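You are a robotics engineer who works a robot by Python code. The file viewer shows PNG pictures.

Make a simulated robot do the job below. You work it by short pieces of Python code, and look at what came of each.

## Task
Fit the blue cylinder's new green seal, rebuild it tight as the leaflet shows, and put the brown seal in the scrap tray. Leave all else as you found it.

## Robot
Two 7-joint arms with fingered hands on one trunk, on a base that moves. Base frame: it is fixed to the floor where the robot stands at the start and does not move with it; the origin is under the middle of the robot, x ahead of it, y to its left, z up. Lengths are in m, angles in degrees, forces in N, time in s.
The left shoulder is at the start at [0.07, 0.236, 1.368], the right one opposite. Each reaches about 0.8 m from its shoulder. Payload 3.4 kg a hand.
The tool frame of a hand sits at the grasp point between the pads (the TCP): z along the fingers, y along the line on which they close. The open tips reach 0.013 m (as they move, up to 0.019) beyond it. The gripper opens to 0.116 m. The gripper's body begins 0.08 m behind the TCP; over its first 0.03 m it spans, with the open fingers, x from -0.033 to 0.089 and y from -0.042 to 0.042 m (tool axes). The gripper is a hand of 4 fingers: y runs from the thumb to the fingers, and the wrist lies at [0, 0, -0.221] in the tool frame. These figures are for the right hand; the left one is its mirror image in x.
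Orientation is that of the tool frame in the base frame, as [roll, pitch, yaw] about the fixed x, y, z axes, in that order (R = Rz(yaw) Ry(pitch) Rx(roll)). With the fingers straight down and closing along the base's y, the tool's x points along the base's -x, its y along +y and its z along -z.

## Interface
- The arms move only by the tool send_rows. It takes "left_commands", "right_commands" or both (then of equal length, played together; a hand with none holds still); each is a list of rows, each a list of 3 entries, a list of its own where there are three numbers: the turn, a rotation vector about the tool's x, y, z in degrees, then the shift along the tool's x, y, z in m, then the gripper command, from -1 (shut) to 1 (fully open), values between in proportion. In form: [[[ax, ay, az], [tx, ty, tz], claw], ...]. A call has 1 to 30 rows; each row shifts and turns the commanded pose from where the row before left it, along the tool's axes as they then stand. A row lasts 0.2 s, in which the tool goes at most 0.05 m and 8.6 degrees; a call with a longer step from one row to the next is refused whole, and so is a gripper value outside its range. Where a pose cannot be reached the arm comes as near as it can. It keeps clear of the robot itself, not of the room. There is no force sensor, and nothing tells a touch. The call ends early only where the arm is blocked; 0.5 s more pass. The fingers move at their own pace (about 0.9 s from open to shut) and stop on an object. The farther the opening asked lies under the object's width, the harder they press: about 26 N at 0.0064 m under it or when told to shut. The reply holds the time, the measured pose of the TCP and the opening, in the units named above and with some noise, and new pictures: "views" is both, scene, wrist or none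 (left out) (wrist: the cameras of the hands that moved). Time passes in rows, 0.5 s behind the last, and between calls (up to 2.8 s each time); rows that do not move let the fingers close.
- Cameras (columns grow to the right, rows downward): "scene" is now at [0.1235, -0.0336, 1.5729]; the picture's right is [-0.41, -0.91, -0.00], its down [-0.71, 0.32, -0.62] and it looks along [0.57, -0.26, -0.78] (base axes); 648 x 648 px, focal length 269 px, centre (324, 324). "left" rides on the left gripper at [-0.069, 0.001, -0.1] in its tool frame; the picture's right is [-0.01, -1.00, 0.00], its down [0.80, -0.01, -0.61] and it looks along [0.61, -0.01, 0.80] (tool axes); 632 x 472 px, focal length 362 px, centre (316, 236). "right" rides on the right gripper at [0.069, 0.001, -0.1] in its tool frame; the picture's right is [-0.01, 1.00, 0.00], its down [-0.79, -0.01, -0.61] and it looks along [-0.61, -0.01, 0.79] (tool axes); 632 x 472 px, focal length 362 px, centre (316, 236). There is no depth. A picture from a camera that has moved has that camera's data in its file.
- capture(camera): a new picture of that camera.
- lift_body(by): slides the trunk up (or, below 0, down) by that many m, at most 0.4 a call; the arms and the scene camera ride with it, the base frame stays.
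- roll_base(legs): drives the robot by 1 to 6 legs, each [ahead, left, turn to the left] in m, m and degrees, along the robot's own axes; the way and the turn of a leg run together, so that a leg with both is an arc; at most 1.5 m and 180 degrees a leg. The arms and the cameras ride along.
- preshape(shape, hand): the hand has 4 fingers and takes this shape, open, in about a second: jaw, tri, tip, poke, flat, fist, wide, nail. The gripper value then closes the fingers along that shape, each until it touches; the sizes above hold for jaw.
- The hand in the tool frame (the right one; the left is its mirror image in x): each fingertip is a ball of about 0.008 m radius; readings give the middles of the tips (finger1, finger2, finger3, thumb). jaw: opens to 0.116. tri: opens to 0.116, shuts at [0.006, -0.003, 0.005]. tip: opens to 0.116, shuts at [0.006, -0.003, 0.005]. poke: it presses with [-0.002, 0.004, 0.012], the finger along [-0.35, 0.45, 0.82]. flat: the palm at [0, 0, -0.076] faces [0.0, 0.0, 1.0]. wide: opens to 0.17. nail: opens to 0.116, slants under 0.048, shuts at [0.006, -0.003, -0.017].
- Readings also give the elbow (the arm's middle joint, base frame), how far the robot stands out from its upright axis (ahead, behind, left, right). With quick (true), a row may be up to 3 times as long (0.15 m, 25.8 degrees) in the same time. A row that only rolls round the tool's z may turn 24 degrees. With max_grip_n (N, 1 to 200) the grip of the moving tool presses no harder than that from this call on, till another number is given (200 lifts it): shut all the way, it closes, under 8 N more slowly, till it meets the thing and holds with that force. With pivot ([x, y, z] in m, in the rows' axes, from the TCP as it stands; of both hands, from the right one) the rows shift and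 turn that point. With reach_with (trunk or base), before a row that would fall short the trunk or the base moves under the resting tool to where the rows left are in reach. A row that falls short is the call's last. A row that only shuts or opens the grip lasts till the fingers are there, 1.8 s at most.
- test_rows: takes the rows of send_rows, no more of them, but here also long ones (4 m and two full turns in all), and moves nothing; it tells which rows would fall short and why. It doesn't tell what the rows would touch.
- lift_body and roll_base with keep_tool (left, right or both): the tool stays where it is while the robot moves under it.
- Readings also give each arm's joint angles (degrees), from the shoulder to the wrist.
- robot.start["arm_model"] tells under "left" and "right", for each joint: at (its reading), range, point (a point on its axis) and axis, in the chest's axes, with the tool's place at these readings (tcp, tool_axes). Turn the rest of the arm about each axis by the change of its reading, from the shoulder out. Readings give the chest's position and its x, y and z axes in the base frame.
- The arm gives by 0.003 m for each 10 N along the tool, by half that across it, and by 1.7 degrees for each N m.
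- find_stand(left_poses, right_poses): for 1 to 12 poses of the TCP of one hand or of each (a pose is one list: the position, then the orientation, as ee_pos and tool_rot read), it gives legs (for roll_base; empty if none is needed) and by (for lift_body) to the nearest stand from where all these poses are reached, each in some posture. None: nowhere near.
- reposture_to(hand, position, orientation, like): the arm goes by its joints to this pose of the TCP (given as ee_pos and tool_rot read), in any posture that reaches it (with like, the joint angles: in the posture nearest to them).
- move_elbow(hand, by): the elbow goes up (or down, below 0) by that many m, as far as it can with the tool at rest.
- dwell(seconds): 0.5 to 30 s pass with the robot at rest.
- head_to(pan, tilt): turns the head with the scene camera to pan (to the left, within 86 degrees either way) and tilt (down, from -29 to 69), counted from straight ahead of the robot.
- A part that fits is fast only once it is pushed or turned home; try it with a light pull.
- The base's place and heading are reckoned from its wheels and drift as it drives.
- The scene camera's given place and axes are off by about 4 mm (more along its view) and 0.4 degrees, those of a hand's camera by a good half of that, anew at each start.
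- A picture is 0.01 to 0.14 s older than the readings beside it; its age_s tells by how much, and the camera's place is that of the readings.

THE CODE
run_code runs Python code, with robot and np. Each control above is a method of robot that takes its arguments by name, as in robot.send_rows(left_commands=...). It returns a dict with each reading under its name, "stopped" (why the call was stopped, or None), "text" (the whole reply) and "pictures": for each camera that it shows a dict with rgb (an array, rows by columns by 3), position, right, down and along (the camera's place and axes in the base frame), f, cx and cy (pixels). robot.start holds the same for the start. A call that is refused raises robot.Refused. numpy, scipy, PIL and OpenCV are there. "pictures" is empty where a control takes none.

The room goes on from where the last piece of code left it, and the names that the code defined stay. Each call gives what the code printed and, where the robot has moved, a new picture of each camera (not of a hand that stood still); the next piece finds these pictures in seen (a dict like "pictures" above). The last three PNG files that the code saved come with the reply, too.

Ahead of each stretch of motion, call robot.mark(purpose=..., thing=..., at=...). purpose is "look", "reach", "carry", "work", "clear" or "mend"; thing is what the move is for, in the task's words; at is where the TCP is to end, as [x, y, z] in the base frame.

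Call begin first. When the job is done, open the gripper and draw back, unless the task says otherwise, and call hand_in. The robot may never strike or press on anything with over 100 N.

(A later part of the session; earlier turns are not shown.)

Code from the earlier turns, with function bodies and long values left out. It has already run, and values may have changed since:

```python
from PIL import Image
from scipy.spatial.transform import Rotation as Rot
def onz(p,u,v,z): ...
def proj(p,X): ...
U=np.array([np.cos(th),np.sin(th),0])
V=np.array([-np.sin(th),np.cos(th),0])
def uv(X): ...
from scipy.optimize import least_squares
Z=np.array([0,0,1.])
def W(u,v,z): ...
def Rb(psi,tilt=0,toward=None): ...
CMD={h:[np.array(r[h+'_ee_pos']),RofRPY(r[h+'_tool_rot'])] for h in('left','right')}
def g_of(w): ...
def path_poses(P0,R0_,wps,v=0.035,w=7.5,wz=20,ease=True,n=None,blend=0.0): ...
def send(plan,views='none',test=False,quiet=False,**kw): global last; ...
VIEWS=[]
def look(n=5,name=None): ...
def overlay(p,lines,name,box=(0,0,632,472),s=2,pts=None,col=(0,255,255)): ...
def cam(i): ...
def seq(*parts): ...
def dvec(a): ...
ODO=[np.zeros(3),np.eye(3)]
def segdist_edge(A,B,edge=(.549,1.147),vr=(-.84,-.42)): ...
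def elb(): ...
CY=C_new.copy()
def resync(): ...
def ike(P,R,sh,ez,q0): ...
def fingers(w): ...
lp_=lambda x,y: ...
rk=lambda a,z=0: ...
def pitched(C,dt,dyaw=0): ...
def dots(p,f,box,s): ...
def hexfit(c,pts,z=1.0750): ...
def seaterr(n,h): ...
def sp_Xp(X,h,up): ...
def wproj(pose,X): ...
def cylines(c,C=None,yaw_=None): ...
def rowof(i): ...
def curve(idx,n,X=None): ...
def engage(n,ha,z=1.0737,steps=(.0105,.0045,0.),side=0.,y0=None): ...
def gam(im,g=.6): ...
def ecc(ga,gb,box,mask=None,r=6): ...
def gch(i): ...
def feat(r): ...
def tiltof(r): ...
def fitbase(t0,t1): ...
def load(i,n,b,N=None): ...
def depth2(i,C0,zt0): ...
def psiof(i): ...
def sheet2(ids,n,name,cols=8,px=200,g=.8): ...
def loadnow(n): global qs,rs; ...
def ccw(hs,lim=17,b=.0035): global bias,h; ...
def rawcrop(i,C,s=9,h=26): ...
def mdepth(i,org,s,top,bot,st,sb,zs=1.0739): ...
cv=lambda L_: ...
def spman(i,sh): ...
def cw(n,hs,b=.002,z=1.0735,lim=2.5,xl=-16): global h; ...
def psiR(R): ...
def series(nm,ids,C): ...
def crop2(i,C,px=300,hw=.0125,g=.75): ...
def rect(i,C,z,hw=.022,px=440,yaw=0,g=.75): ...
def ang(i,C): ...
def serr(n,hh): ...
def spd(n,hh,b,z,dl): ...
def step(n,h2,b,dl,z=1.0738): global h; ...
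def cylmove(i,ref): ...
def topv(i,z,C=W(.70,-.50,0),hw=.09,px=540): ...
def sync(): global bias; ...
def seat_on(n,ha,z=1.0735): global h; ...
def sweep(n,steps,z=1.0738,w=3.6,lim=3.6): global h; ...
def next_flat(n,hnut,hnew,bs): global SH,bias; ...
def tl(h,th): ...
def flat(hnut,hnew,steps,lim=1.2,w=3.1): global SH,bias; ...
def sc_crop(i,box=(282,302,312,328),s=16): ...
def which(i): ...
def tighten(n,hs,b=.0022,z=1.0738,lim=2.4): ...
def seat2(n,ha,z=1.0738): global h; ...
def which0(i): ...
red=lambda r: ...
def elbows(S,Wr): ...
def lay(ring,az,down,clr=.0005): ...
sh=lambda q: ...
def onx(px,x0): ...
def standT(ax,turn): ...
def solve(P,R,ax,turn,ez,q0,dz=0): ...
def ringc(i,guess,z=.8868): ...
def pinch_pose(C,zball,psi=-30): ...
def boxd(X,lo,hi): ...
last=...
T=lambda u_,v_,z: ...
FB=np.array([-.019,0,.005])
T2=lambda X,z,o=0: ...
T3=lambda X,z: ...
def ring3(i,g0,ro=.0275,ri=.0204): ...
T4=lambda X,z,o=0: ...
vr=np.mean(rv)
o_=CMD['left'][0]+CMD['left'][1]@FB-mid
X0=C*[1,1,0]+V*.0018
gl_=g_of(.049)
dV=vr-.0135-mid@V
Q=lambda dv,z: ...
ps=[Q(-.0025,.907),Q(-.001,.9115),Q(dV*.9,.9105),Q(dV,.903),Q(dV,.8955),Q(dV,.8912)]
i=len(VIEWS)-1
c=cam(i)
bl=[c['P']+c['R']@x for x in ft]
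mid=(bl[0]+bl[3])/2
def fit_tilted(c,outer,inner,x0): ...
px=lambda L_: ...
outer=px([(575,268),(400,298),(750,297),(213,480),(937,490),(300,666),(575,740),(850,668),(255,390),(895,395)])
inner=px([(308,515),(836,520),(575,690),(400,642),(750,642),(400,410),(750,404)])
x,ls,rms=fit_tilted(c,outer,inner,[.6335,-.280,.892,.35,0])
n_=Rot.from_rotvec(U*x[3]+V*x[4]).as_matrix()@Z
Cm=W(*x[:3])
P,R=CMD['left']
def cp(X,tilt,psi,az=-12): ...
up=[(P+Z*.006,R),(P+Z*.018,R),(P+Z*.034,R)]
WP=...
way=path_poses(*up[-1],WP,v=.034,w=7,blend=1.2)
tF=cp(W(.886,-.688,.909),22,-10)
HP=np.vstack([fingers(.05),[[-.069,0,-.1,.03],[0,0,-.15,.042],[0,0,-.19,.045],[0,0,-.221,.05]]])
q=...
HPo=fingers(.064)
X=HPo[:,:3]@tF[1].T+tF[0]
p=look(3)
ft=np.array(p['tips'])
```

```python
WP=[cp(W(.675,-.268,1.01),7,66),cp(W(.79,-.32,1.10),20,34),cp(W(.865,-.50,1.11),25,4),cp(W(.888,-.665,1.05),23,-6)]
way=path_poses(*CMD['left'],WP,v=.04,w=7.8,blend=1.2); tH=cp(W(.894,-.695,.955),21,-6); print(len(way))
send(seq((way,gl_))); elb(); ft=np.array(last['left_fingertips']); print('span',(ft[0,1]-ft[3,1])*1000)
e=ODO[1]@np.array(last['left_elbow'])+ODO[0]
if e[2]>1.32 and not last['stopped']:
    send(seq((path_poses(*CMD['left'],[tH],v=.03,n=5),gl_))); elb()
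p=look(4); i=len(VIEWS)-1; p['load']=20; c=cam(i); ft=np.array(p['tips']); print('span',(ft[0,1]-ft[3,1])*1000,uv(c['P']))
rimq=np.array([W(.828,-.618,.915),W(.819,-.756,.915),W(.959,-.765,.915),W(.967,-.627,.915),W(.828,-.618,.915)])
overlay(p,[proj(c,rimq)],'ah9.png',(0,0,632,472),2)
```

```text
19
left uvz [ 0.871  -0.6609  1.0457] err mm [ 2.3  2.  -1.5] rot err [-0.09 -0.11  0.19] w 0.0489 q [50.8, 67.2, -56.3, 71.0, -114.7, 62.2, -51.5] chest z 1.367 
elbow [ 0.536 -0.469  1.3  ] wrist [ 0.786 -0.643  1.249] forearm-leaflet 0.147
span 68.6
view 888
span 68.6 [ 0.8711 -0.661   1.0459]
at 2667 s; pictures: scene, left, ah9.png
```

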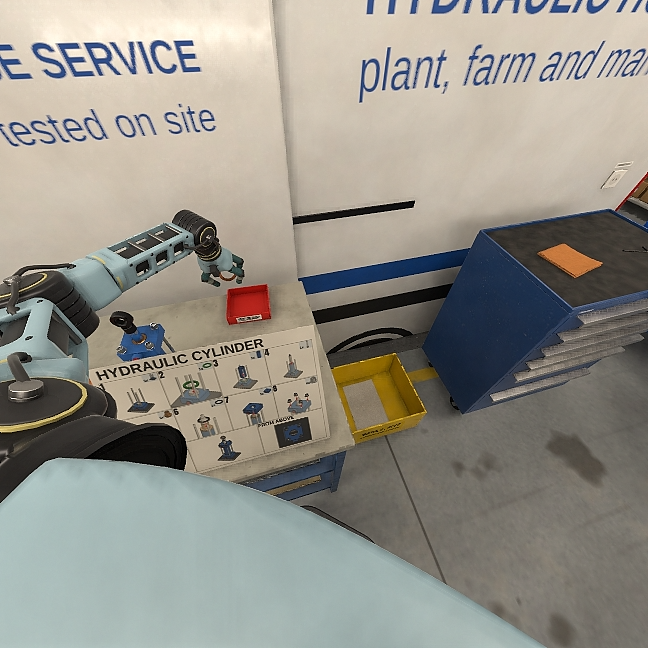

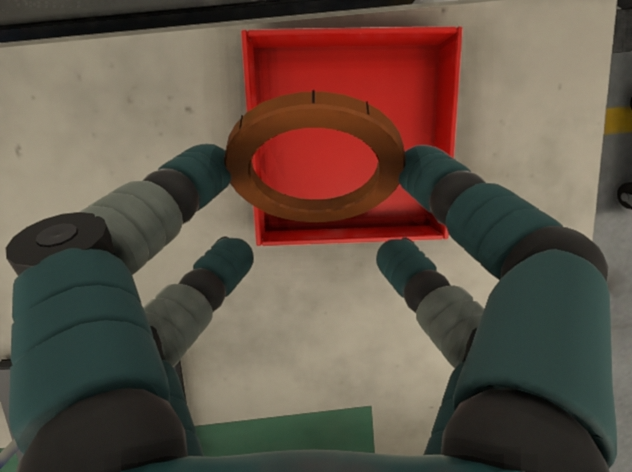

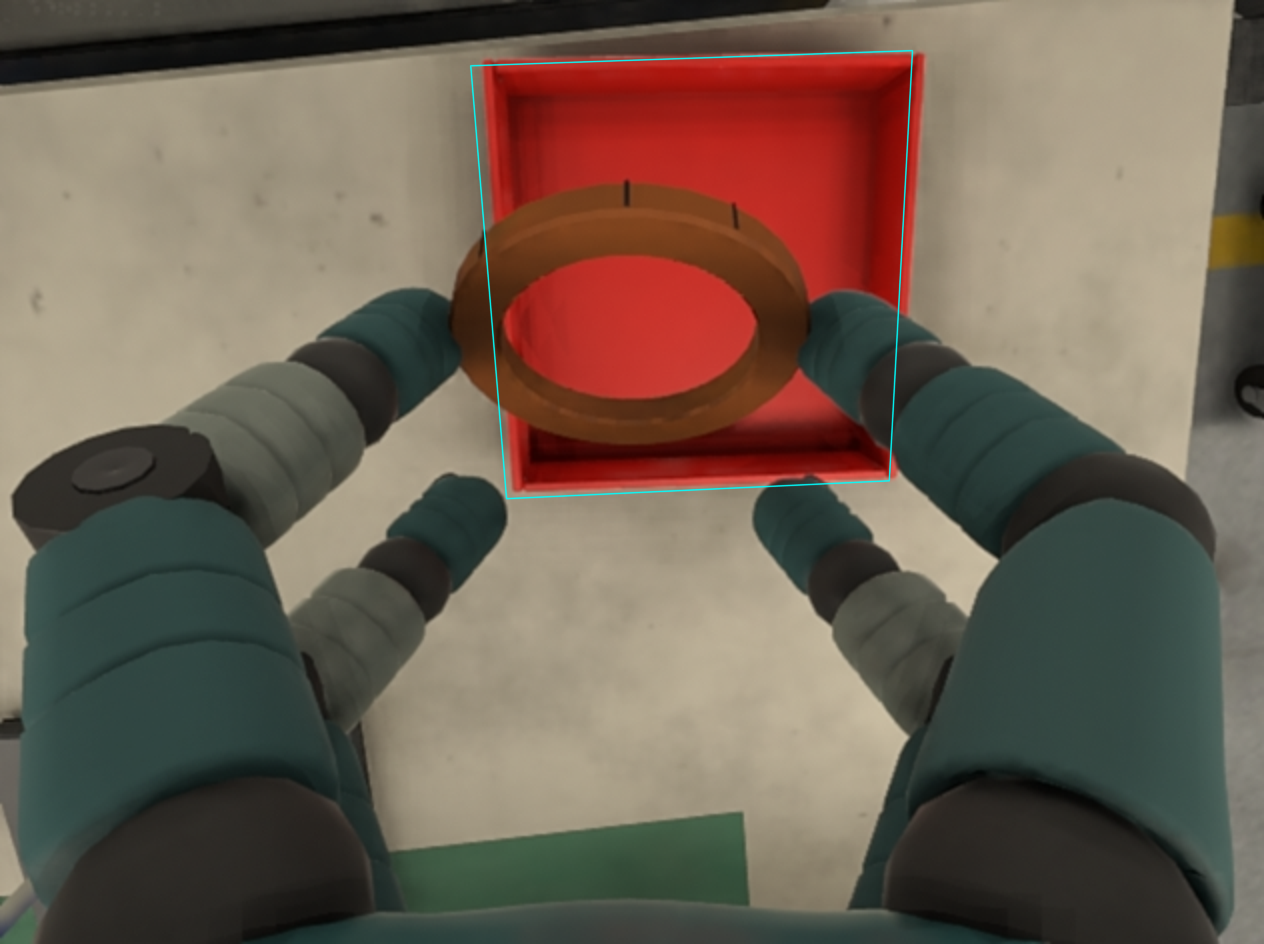

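```python
K=[onz(c,*q,.915) for q in((257.5,245.5),(449,238),(462,27),(242,30))]; print([uv(k).round(4).tolist() for k in K]); TCn=np.mean(K,0); d_=K[3]+K[2]-K[0]-K[1]; taz=np.degrees(np.arctan2(d_@V,d_@U)); print(uv(TCn),taz)
resync(); X=TCn*[1,1,0]+dvec(taz)*.004
tF=cp(X+Z*.9115,21,taz); Xl=lambda Pq,Rq,w:(lambda H:(np.array([[(x-TCn)@dvec(taz),(x-TCn)@dvec(taz+90),x[2]] for x in H[:,:3]@Rq.T+Pq]),H[:,3]))(fingers(w))
for w in(.05,.062):
    x,r_=Xl(*tF,w); dd=lambda lo,hi:round(float((np.linalg.norm(np.maximum(np.maximum(np.array(lo)-x,x-np.array(hi)),0),axis=1)-r_).min()),4)
    print(w,'near',dd([-.07,-.07,.88],[-.066,.07,.915]),'left',dd([-.07,.066,.88],[.07,.07,.915]),'right',dd([-.07,-.07,.88],[.07,-.066,.915]),'lowest',round((x[:,2]-r_).min(),4))
dn=path_poses(*CMD['left'],[(tF[0]+Z*.06,tF[1]),(tF[0]+Z*.02,tF[1])],v=.03,blend=.6)
tt=send(seq((dn+[tF],gl_)),test=True)
if 'every row' in tt['text']:
    last=robot.move_elbow(hand='left',by=.06); elb()
    send(seq((dn,gl_))); elb(); p=look(4); i=len(VIEWS)-1; p['load']=20; c=cam(i); ft=np.array(p['tips']); bl=[c['P']+c['R']@x for x in ft]; print('span',(ft[0,1]-ft[3,1])*1000,[uv(x).round(4).tolist() for x in bl])
    overlay(p,[proj(c,np.array(K+K[:1]))],'ai1.png',(0,0,632,472),2)
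```

```text
[[0.8305, -0.6214, 0.915], [0.8205, -0.7592, 0.915], [0.9577, -0.7687, 0.915], [0.9682, -0.6313, 0.915]]
[ 0.8942 -0.6951  0.915 ] -4.031110666143914
resync [ 2.4  2.  -1.3] [-0.15 -0.18  0.23]
0.05 near 0.0163 left 0.0136 right 0.0174 lowest 0.8886
0.062 near 0.0163 left 0.01 right 0.0134 lowest 0.8883
every row is in reach
left fingertips at the last pose, as now bent (base frame): [[0.733, -0.842, 0.911], [0.698, -0.835, 0.898], [0.68, -0.894, 0.901], [0.713, -0.907, 0.915]]
elbow [ 0.549 -0.478  1.357] wrist [ 0.786 -0.642  1.249] forearm-leaflet 0.191
left uvz [ 0.8793 -0.6949  0.9317] err mm [ 0.5 -1.   2.3] rot err [ 0.03  0.29 -0.22] w 0.0489 q [71.1, 48.3, -109.1, 42.5, -83.8, 39.2, -54.9] chest z 1.3664 
elbow [ 0.562 -0.558  1.291] wrist [ 0.803 -0.678  1.138] forearm-leaflet 0.129
view 889
span 68.6 [[0.9009, -0.6625, 0.9318], [0.8652, -0.6629, 0.9186], [0.8601, -0.7247, 0.9223], [0.8953, -0.7308, 0.9359]]
at 2670 s; pictures: scene, left, ai1.png
```

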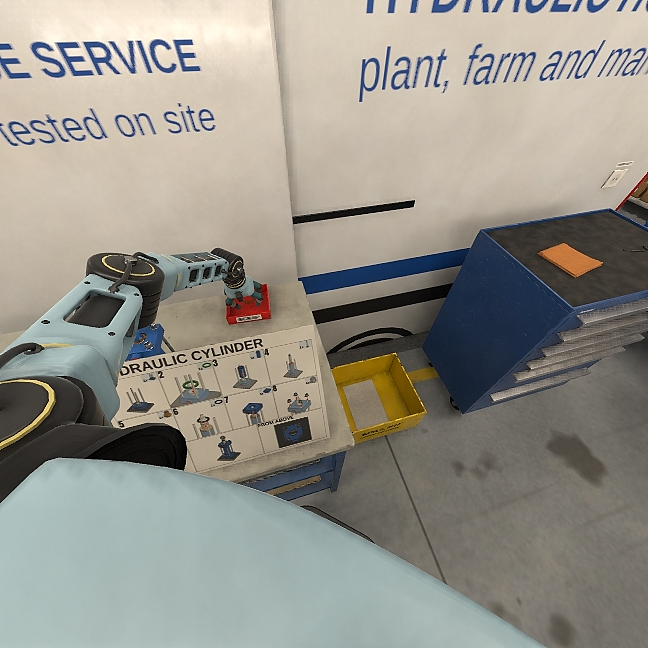

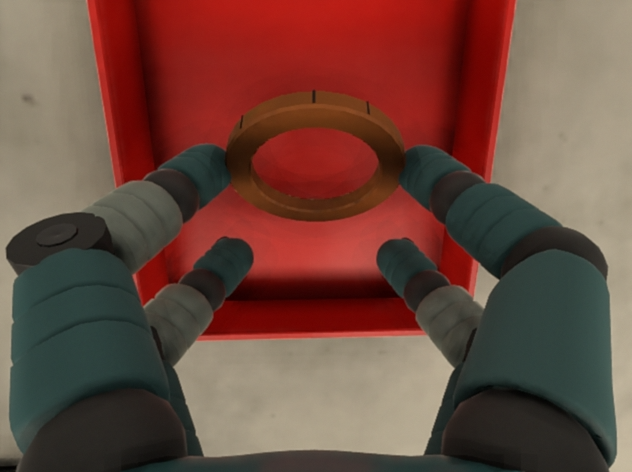

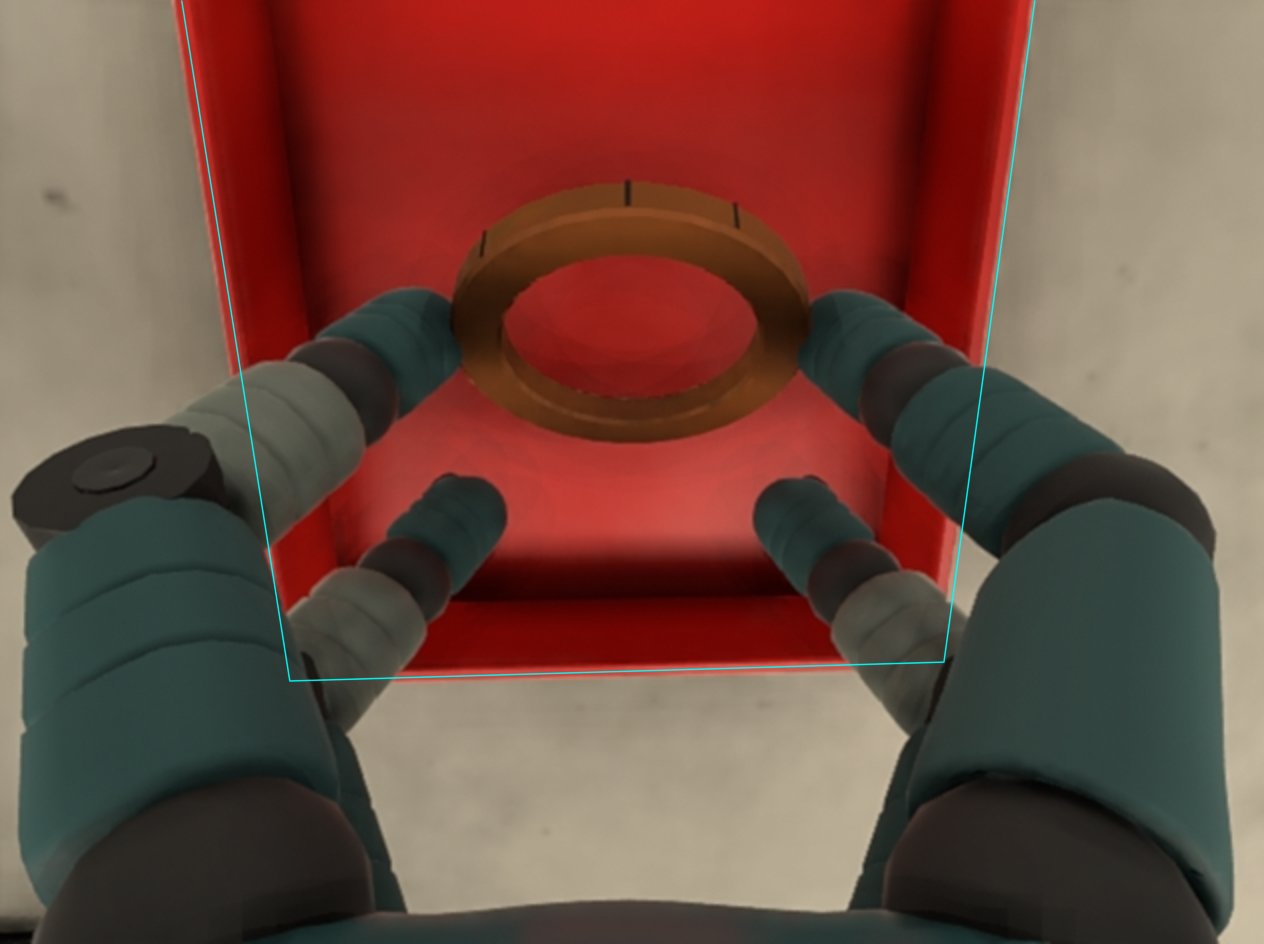

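```python
P,R=CMD['left']; Pd=P-Z*.0235+V*.001
send(seq((path_poses(P,R,[(Pd,R)],n=3,ease=False),gl_),([(Pd,R)],g_of(.062)))); elb(); p=look(3); a_=len(VIEWS)-1
robot.mark(purpose='clear',thing='brown seal, left in the scrap tray',at=[float(x) for x in Pd+Z*.06])
if not last['stopped']:
    send(seq((path_poses(Pd,R,[(Pd+Z*.06,R)],n=3),g_of(.062)))); p=look(4)
Image.fromarray(np.hstack([np.clip(VIEWS[k]['rgb'],0,255).astype(np.uint8) for k in(a_,-1)])).save('ai2.png')
```

```text
left uvz [ 0.8769 -0.6944  0.9085] err mm [-1.8 -1.5  2.6] rot err [ 0.09  0.17 -0.08] w 0.0629 q [66.5, 44.1, -106.9, 34.9, -80.5, 37.5, -59.5] chest z 1.3664 
elbow [ 0.555 -0.577  1.271] wrist [ 0.8   -0.678  1.115] forearm-leaflet 0.108
view 890
left uvz [ 0.8788 -0.6947  0.9661] err mm [ 0.1 -1.8  0.2] rot err [0.09 0.17 0.02] w 0.0622 q [78.7, 52.9, -114.0, 51.1, -85.8, 41.5, -50.7] chest z 1.3665 
view 891
at 2673 s; pictures: scene, left, ai2.png
```

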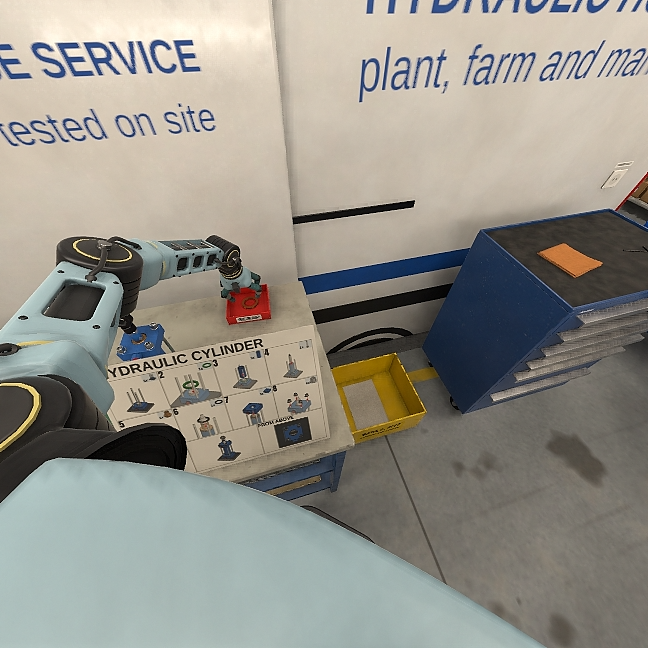

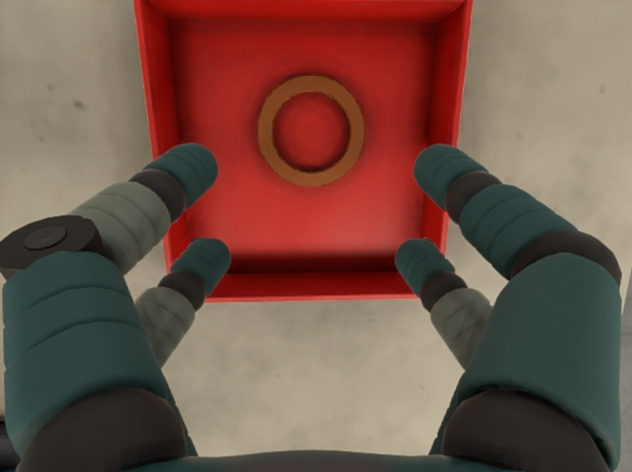

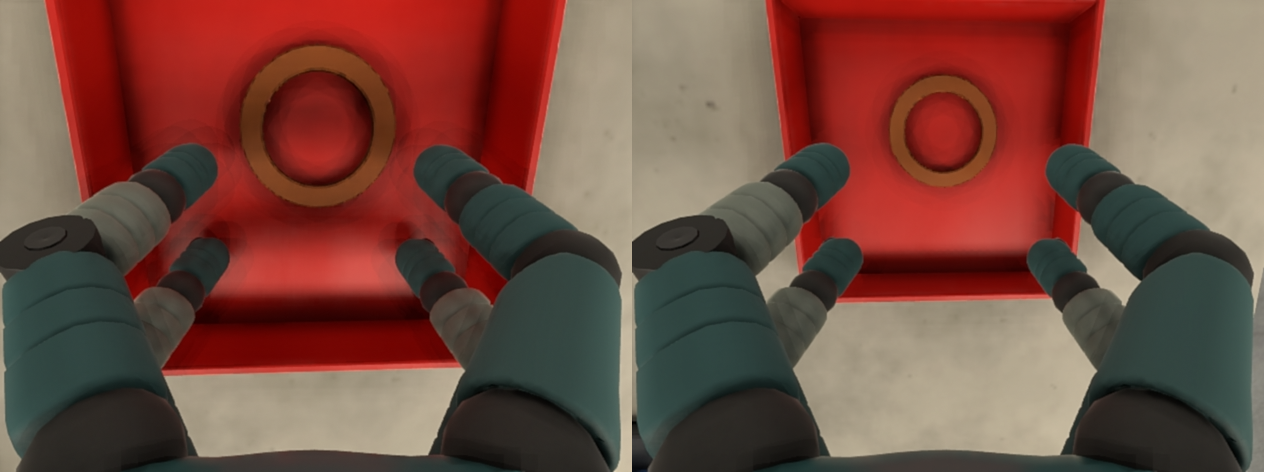

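```python
P,R=CMD['left']; v1=(W(.745,-.46,1.235),Rb(0,4,0)); home=(W(.52,-.30,1.30),Rb(10))
w1=path_poses(P,R,[(P+Z*.08-U*.01,R),(W(.815,-.585,1.18),Rb(-2,12,-6)),v1],v=.04,blend=1.2); w2=path_poses(*v1,[(W(.66,-.40,1.28),Rb(4)),home],v=.04,blend=1.)
HP=np.vstack([fingers(.116),[[-.069,0,-.1,.03],[0,0,-.15,.042],[0,0,-.221,.05]]])
print([round(float(min((boxd(HP[:,:3]@Rq.T+Pq,np.array([.63,-.50,.88]),np.array([.72,-.41,1.155]))-HP[:,3]).min(),(boxd(HP[:,:3]@Rq.T+Pq,np.array([.40,-.84,.88]),np.array([.59,-.42,1.147]))-HP[:,3]).min())),3) for Pq,Rq in w1+w2])
tt=send(seq((w1+w2,1.)),test=True)
if 'every row' in tt['text']:
    robot.mark(purpose='clear',thing='hand, away from the scrap tray and the blue cylinder',at=[float(x) for x in home[0]])
    send({'left':(w1,([g_of(.066),g_of(.08),g_of(.1)]+[1.]*len(w1))[:len(w1)])},max_grip_n=200); elb(); p=look(16); i=len(VIEWS)-1; p['load']=20; c=cam(i); q=proj(c,CY*[1,1,0]+Z*1.07); print(q)
    Image.fromarray(gam(overlay(p,[],None,(int(q[0])-85,int(q[1])-110,int(q[0])+85,int(q[1])+110),5),.8)).save('ai3.png')
```

```text
[0.146, 0.152, 0.148, 0.129, 0.106, 0.089, 0.077, 0.064, 0.055, 0.055, 0.061, 0.068, 0.075, 0.086, 0.101, 0.112, 0.118, 0.123, 0.134, 0.144, 0.149]
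every row is in reach
left fingertips at the last pose, as now bent (base frame): [[0.459, -0.368, 1.296], [0.422, -0.365, 1.297], [0.418, -0.444, 1.296], [0.456, -0.446, 1.296]]
left uvz [ 0.7437 -0.4602  1.2375] err mm [-1.3 -0.2  2.5] rot err [-0.57 -0.28 -0.11] w 0.1148 q [118.1, 101.2, -95.3, 87.9, -98.2, 107.8, -64.7] chest z 1.3618 
elbow [ 0.458 -0.363  1.351] wrist [ 0.727 -0.458  1.458] forearm-leaflet 0.229
view 892
[306.454  189.6008]
at 2676 s; pictures: scene, left, ai3.png
```

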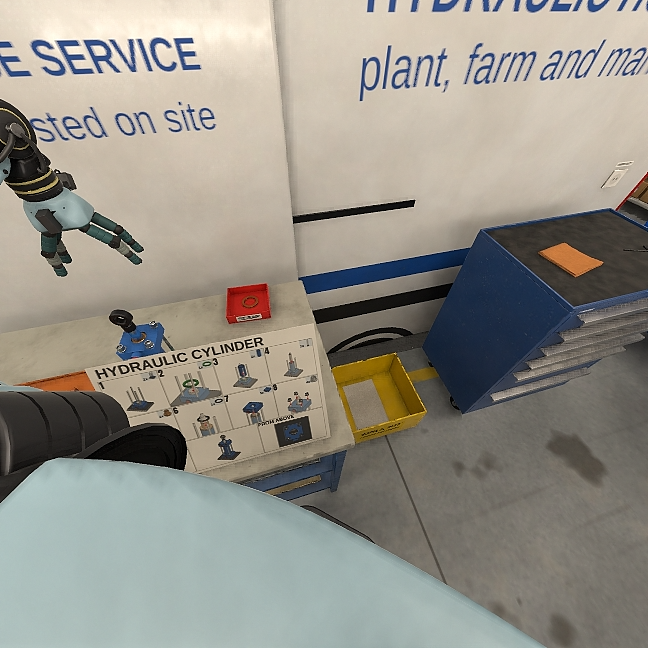

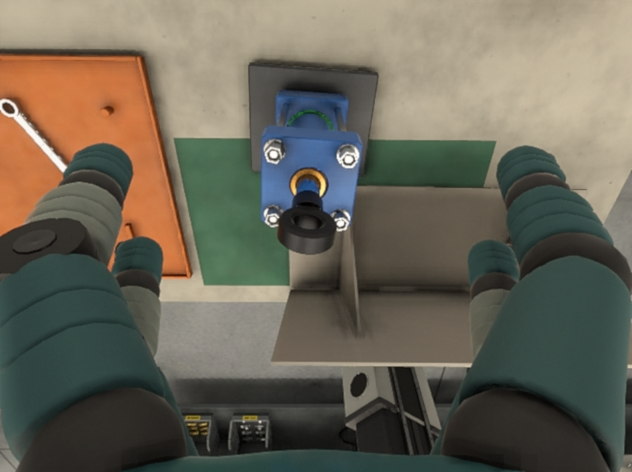

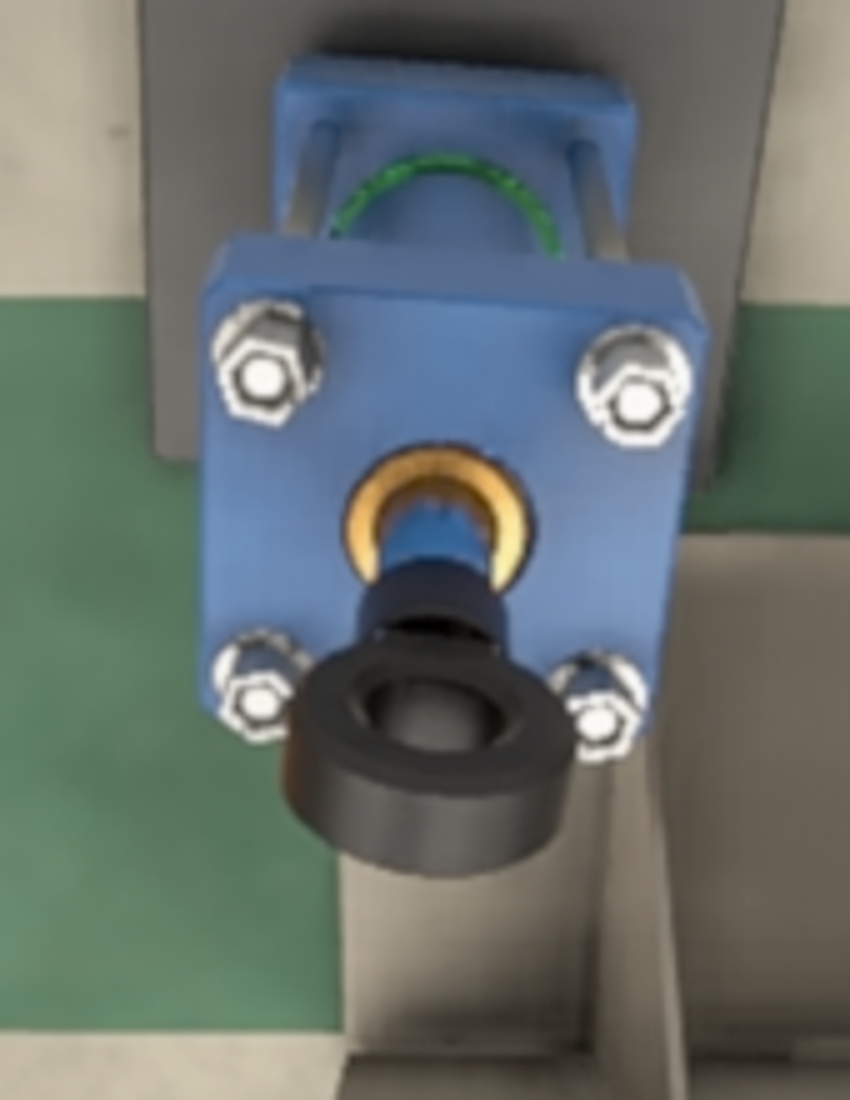

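```python
r=send(seq((w2,1.)))
try:
    print(r['stopped']); print(r['text'][:1500])
except Exception as e:
    print(type(r), e)
```

```text
left uvz [ 0.5202 -0.3012  1.3006] err mm [ 0.2 -1.2  0.6] rot err [ 0.1  -0.1  -0.17] w 0.1148 q [87.6, 146.7, -61.6, 107.0, -79.5, 115.0, -76.8] chest z 1.3655 
None
time_s: 2678.0
left_ee_pos: [0.4403, -0.4072, 1.3006]
left_tool_rot: [179.9, 0.1, 177.4]
left_grip_width: 0.1148
left_shape: jaw
left_fingertips: [[-0.0187, 0.0666, 0.0043], [0.0187, 0.066, 0.0055], [0.0192, -0.0659, 0.0056], [-0.0192, -0.0661, 0.0033]]
left_joint angles: [87.6, 146.7, -61.6, 107.0, -79.5, 115.0, -76.8]
left_elbow: [0.1675, -0.3599, 1.3877]
right_ee_pos: [-0.2212, -1.3256, 1.2759]
right_tool_rot: [179.8, -0.3, 160.0]
right_grip_width: 0.1163
right_shape: jaw
right_fingertips: [[0.0185, 0.0661, 0.0047], [-0.0195, 0.065, 0.0043], [-0.0192, -0.0663, 0.0053], [0.0196, -0.0657, 0.0044]]
right_joint angles: [119.8, -14.7, 97.6, 96.8, 61.1, 87.4, -22.0]
right_elbow: [-0.0402, -1.08, 1.5008]
left joints allow a turn about the tool's z of: [90.0, -240.0]
trunk travel left (down, up): [-0.872, 0.068]
robot x, y, heading: [-0.0687, -0.7194, -52.5]
stands out: [0.451, 0.263, 0.675, 0.565]
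chest position: [-0.0669, -0.721, 1.3655]
chest axes: [[0.6059, -0.7955, -0.001], [0.7955, 0.6059, -0.001], [0.0014, -0.0002, 1.0]]
head pan, tilt: [25.0, 49.9]
at 2678 s; pictures: scene, left
```

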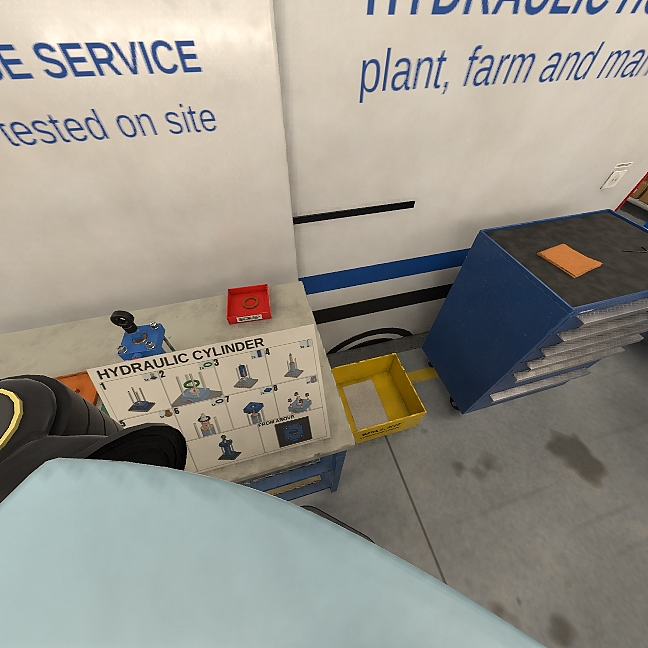

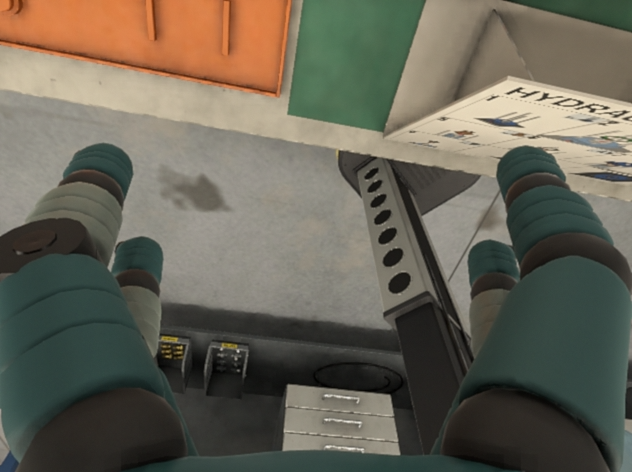

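Request:
hand_in()

```text
Handed in.
```

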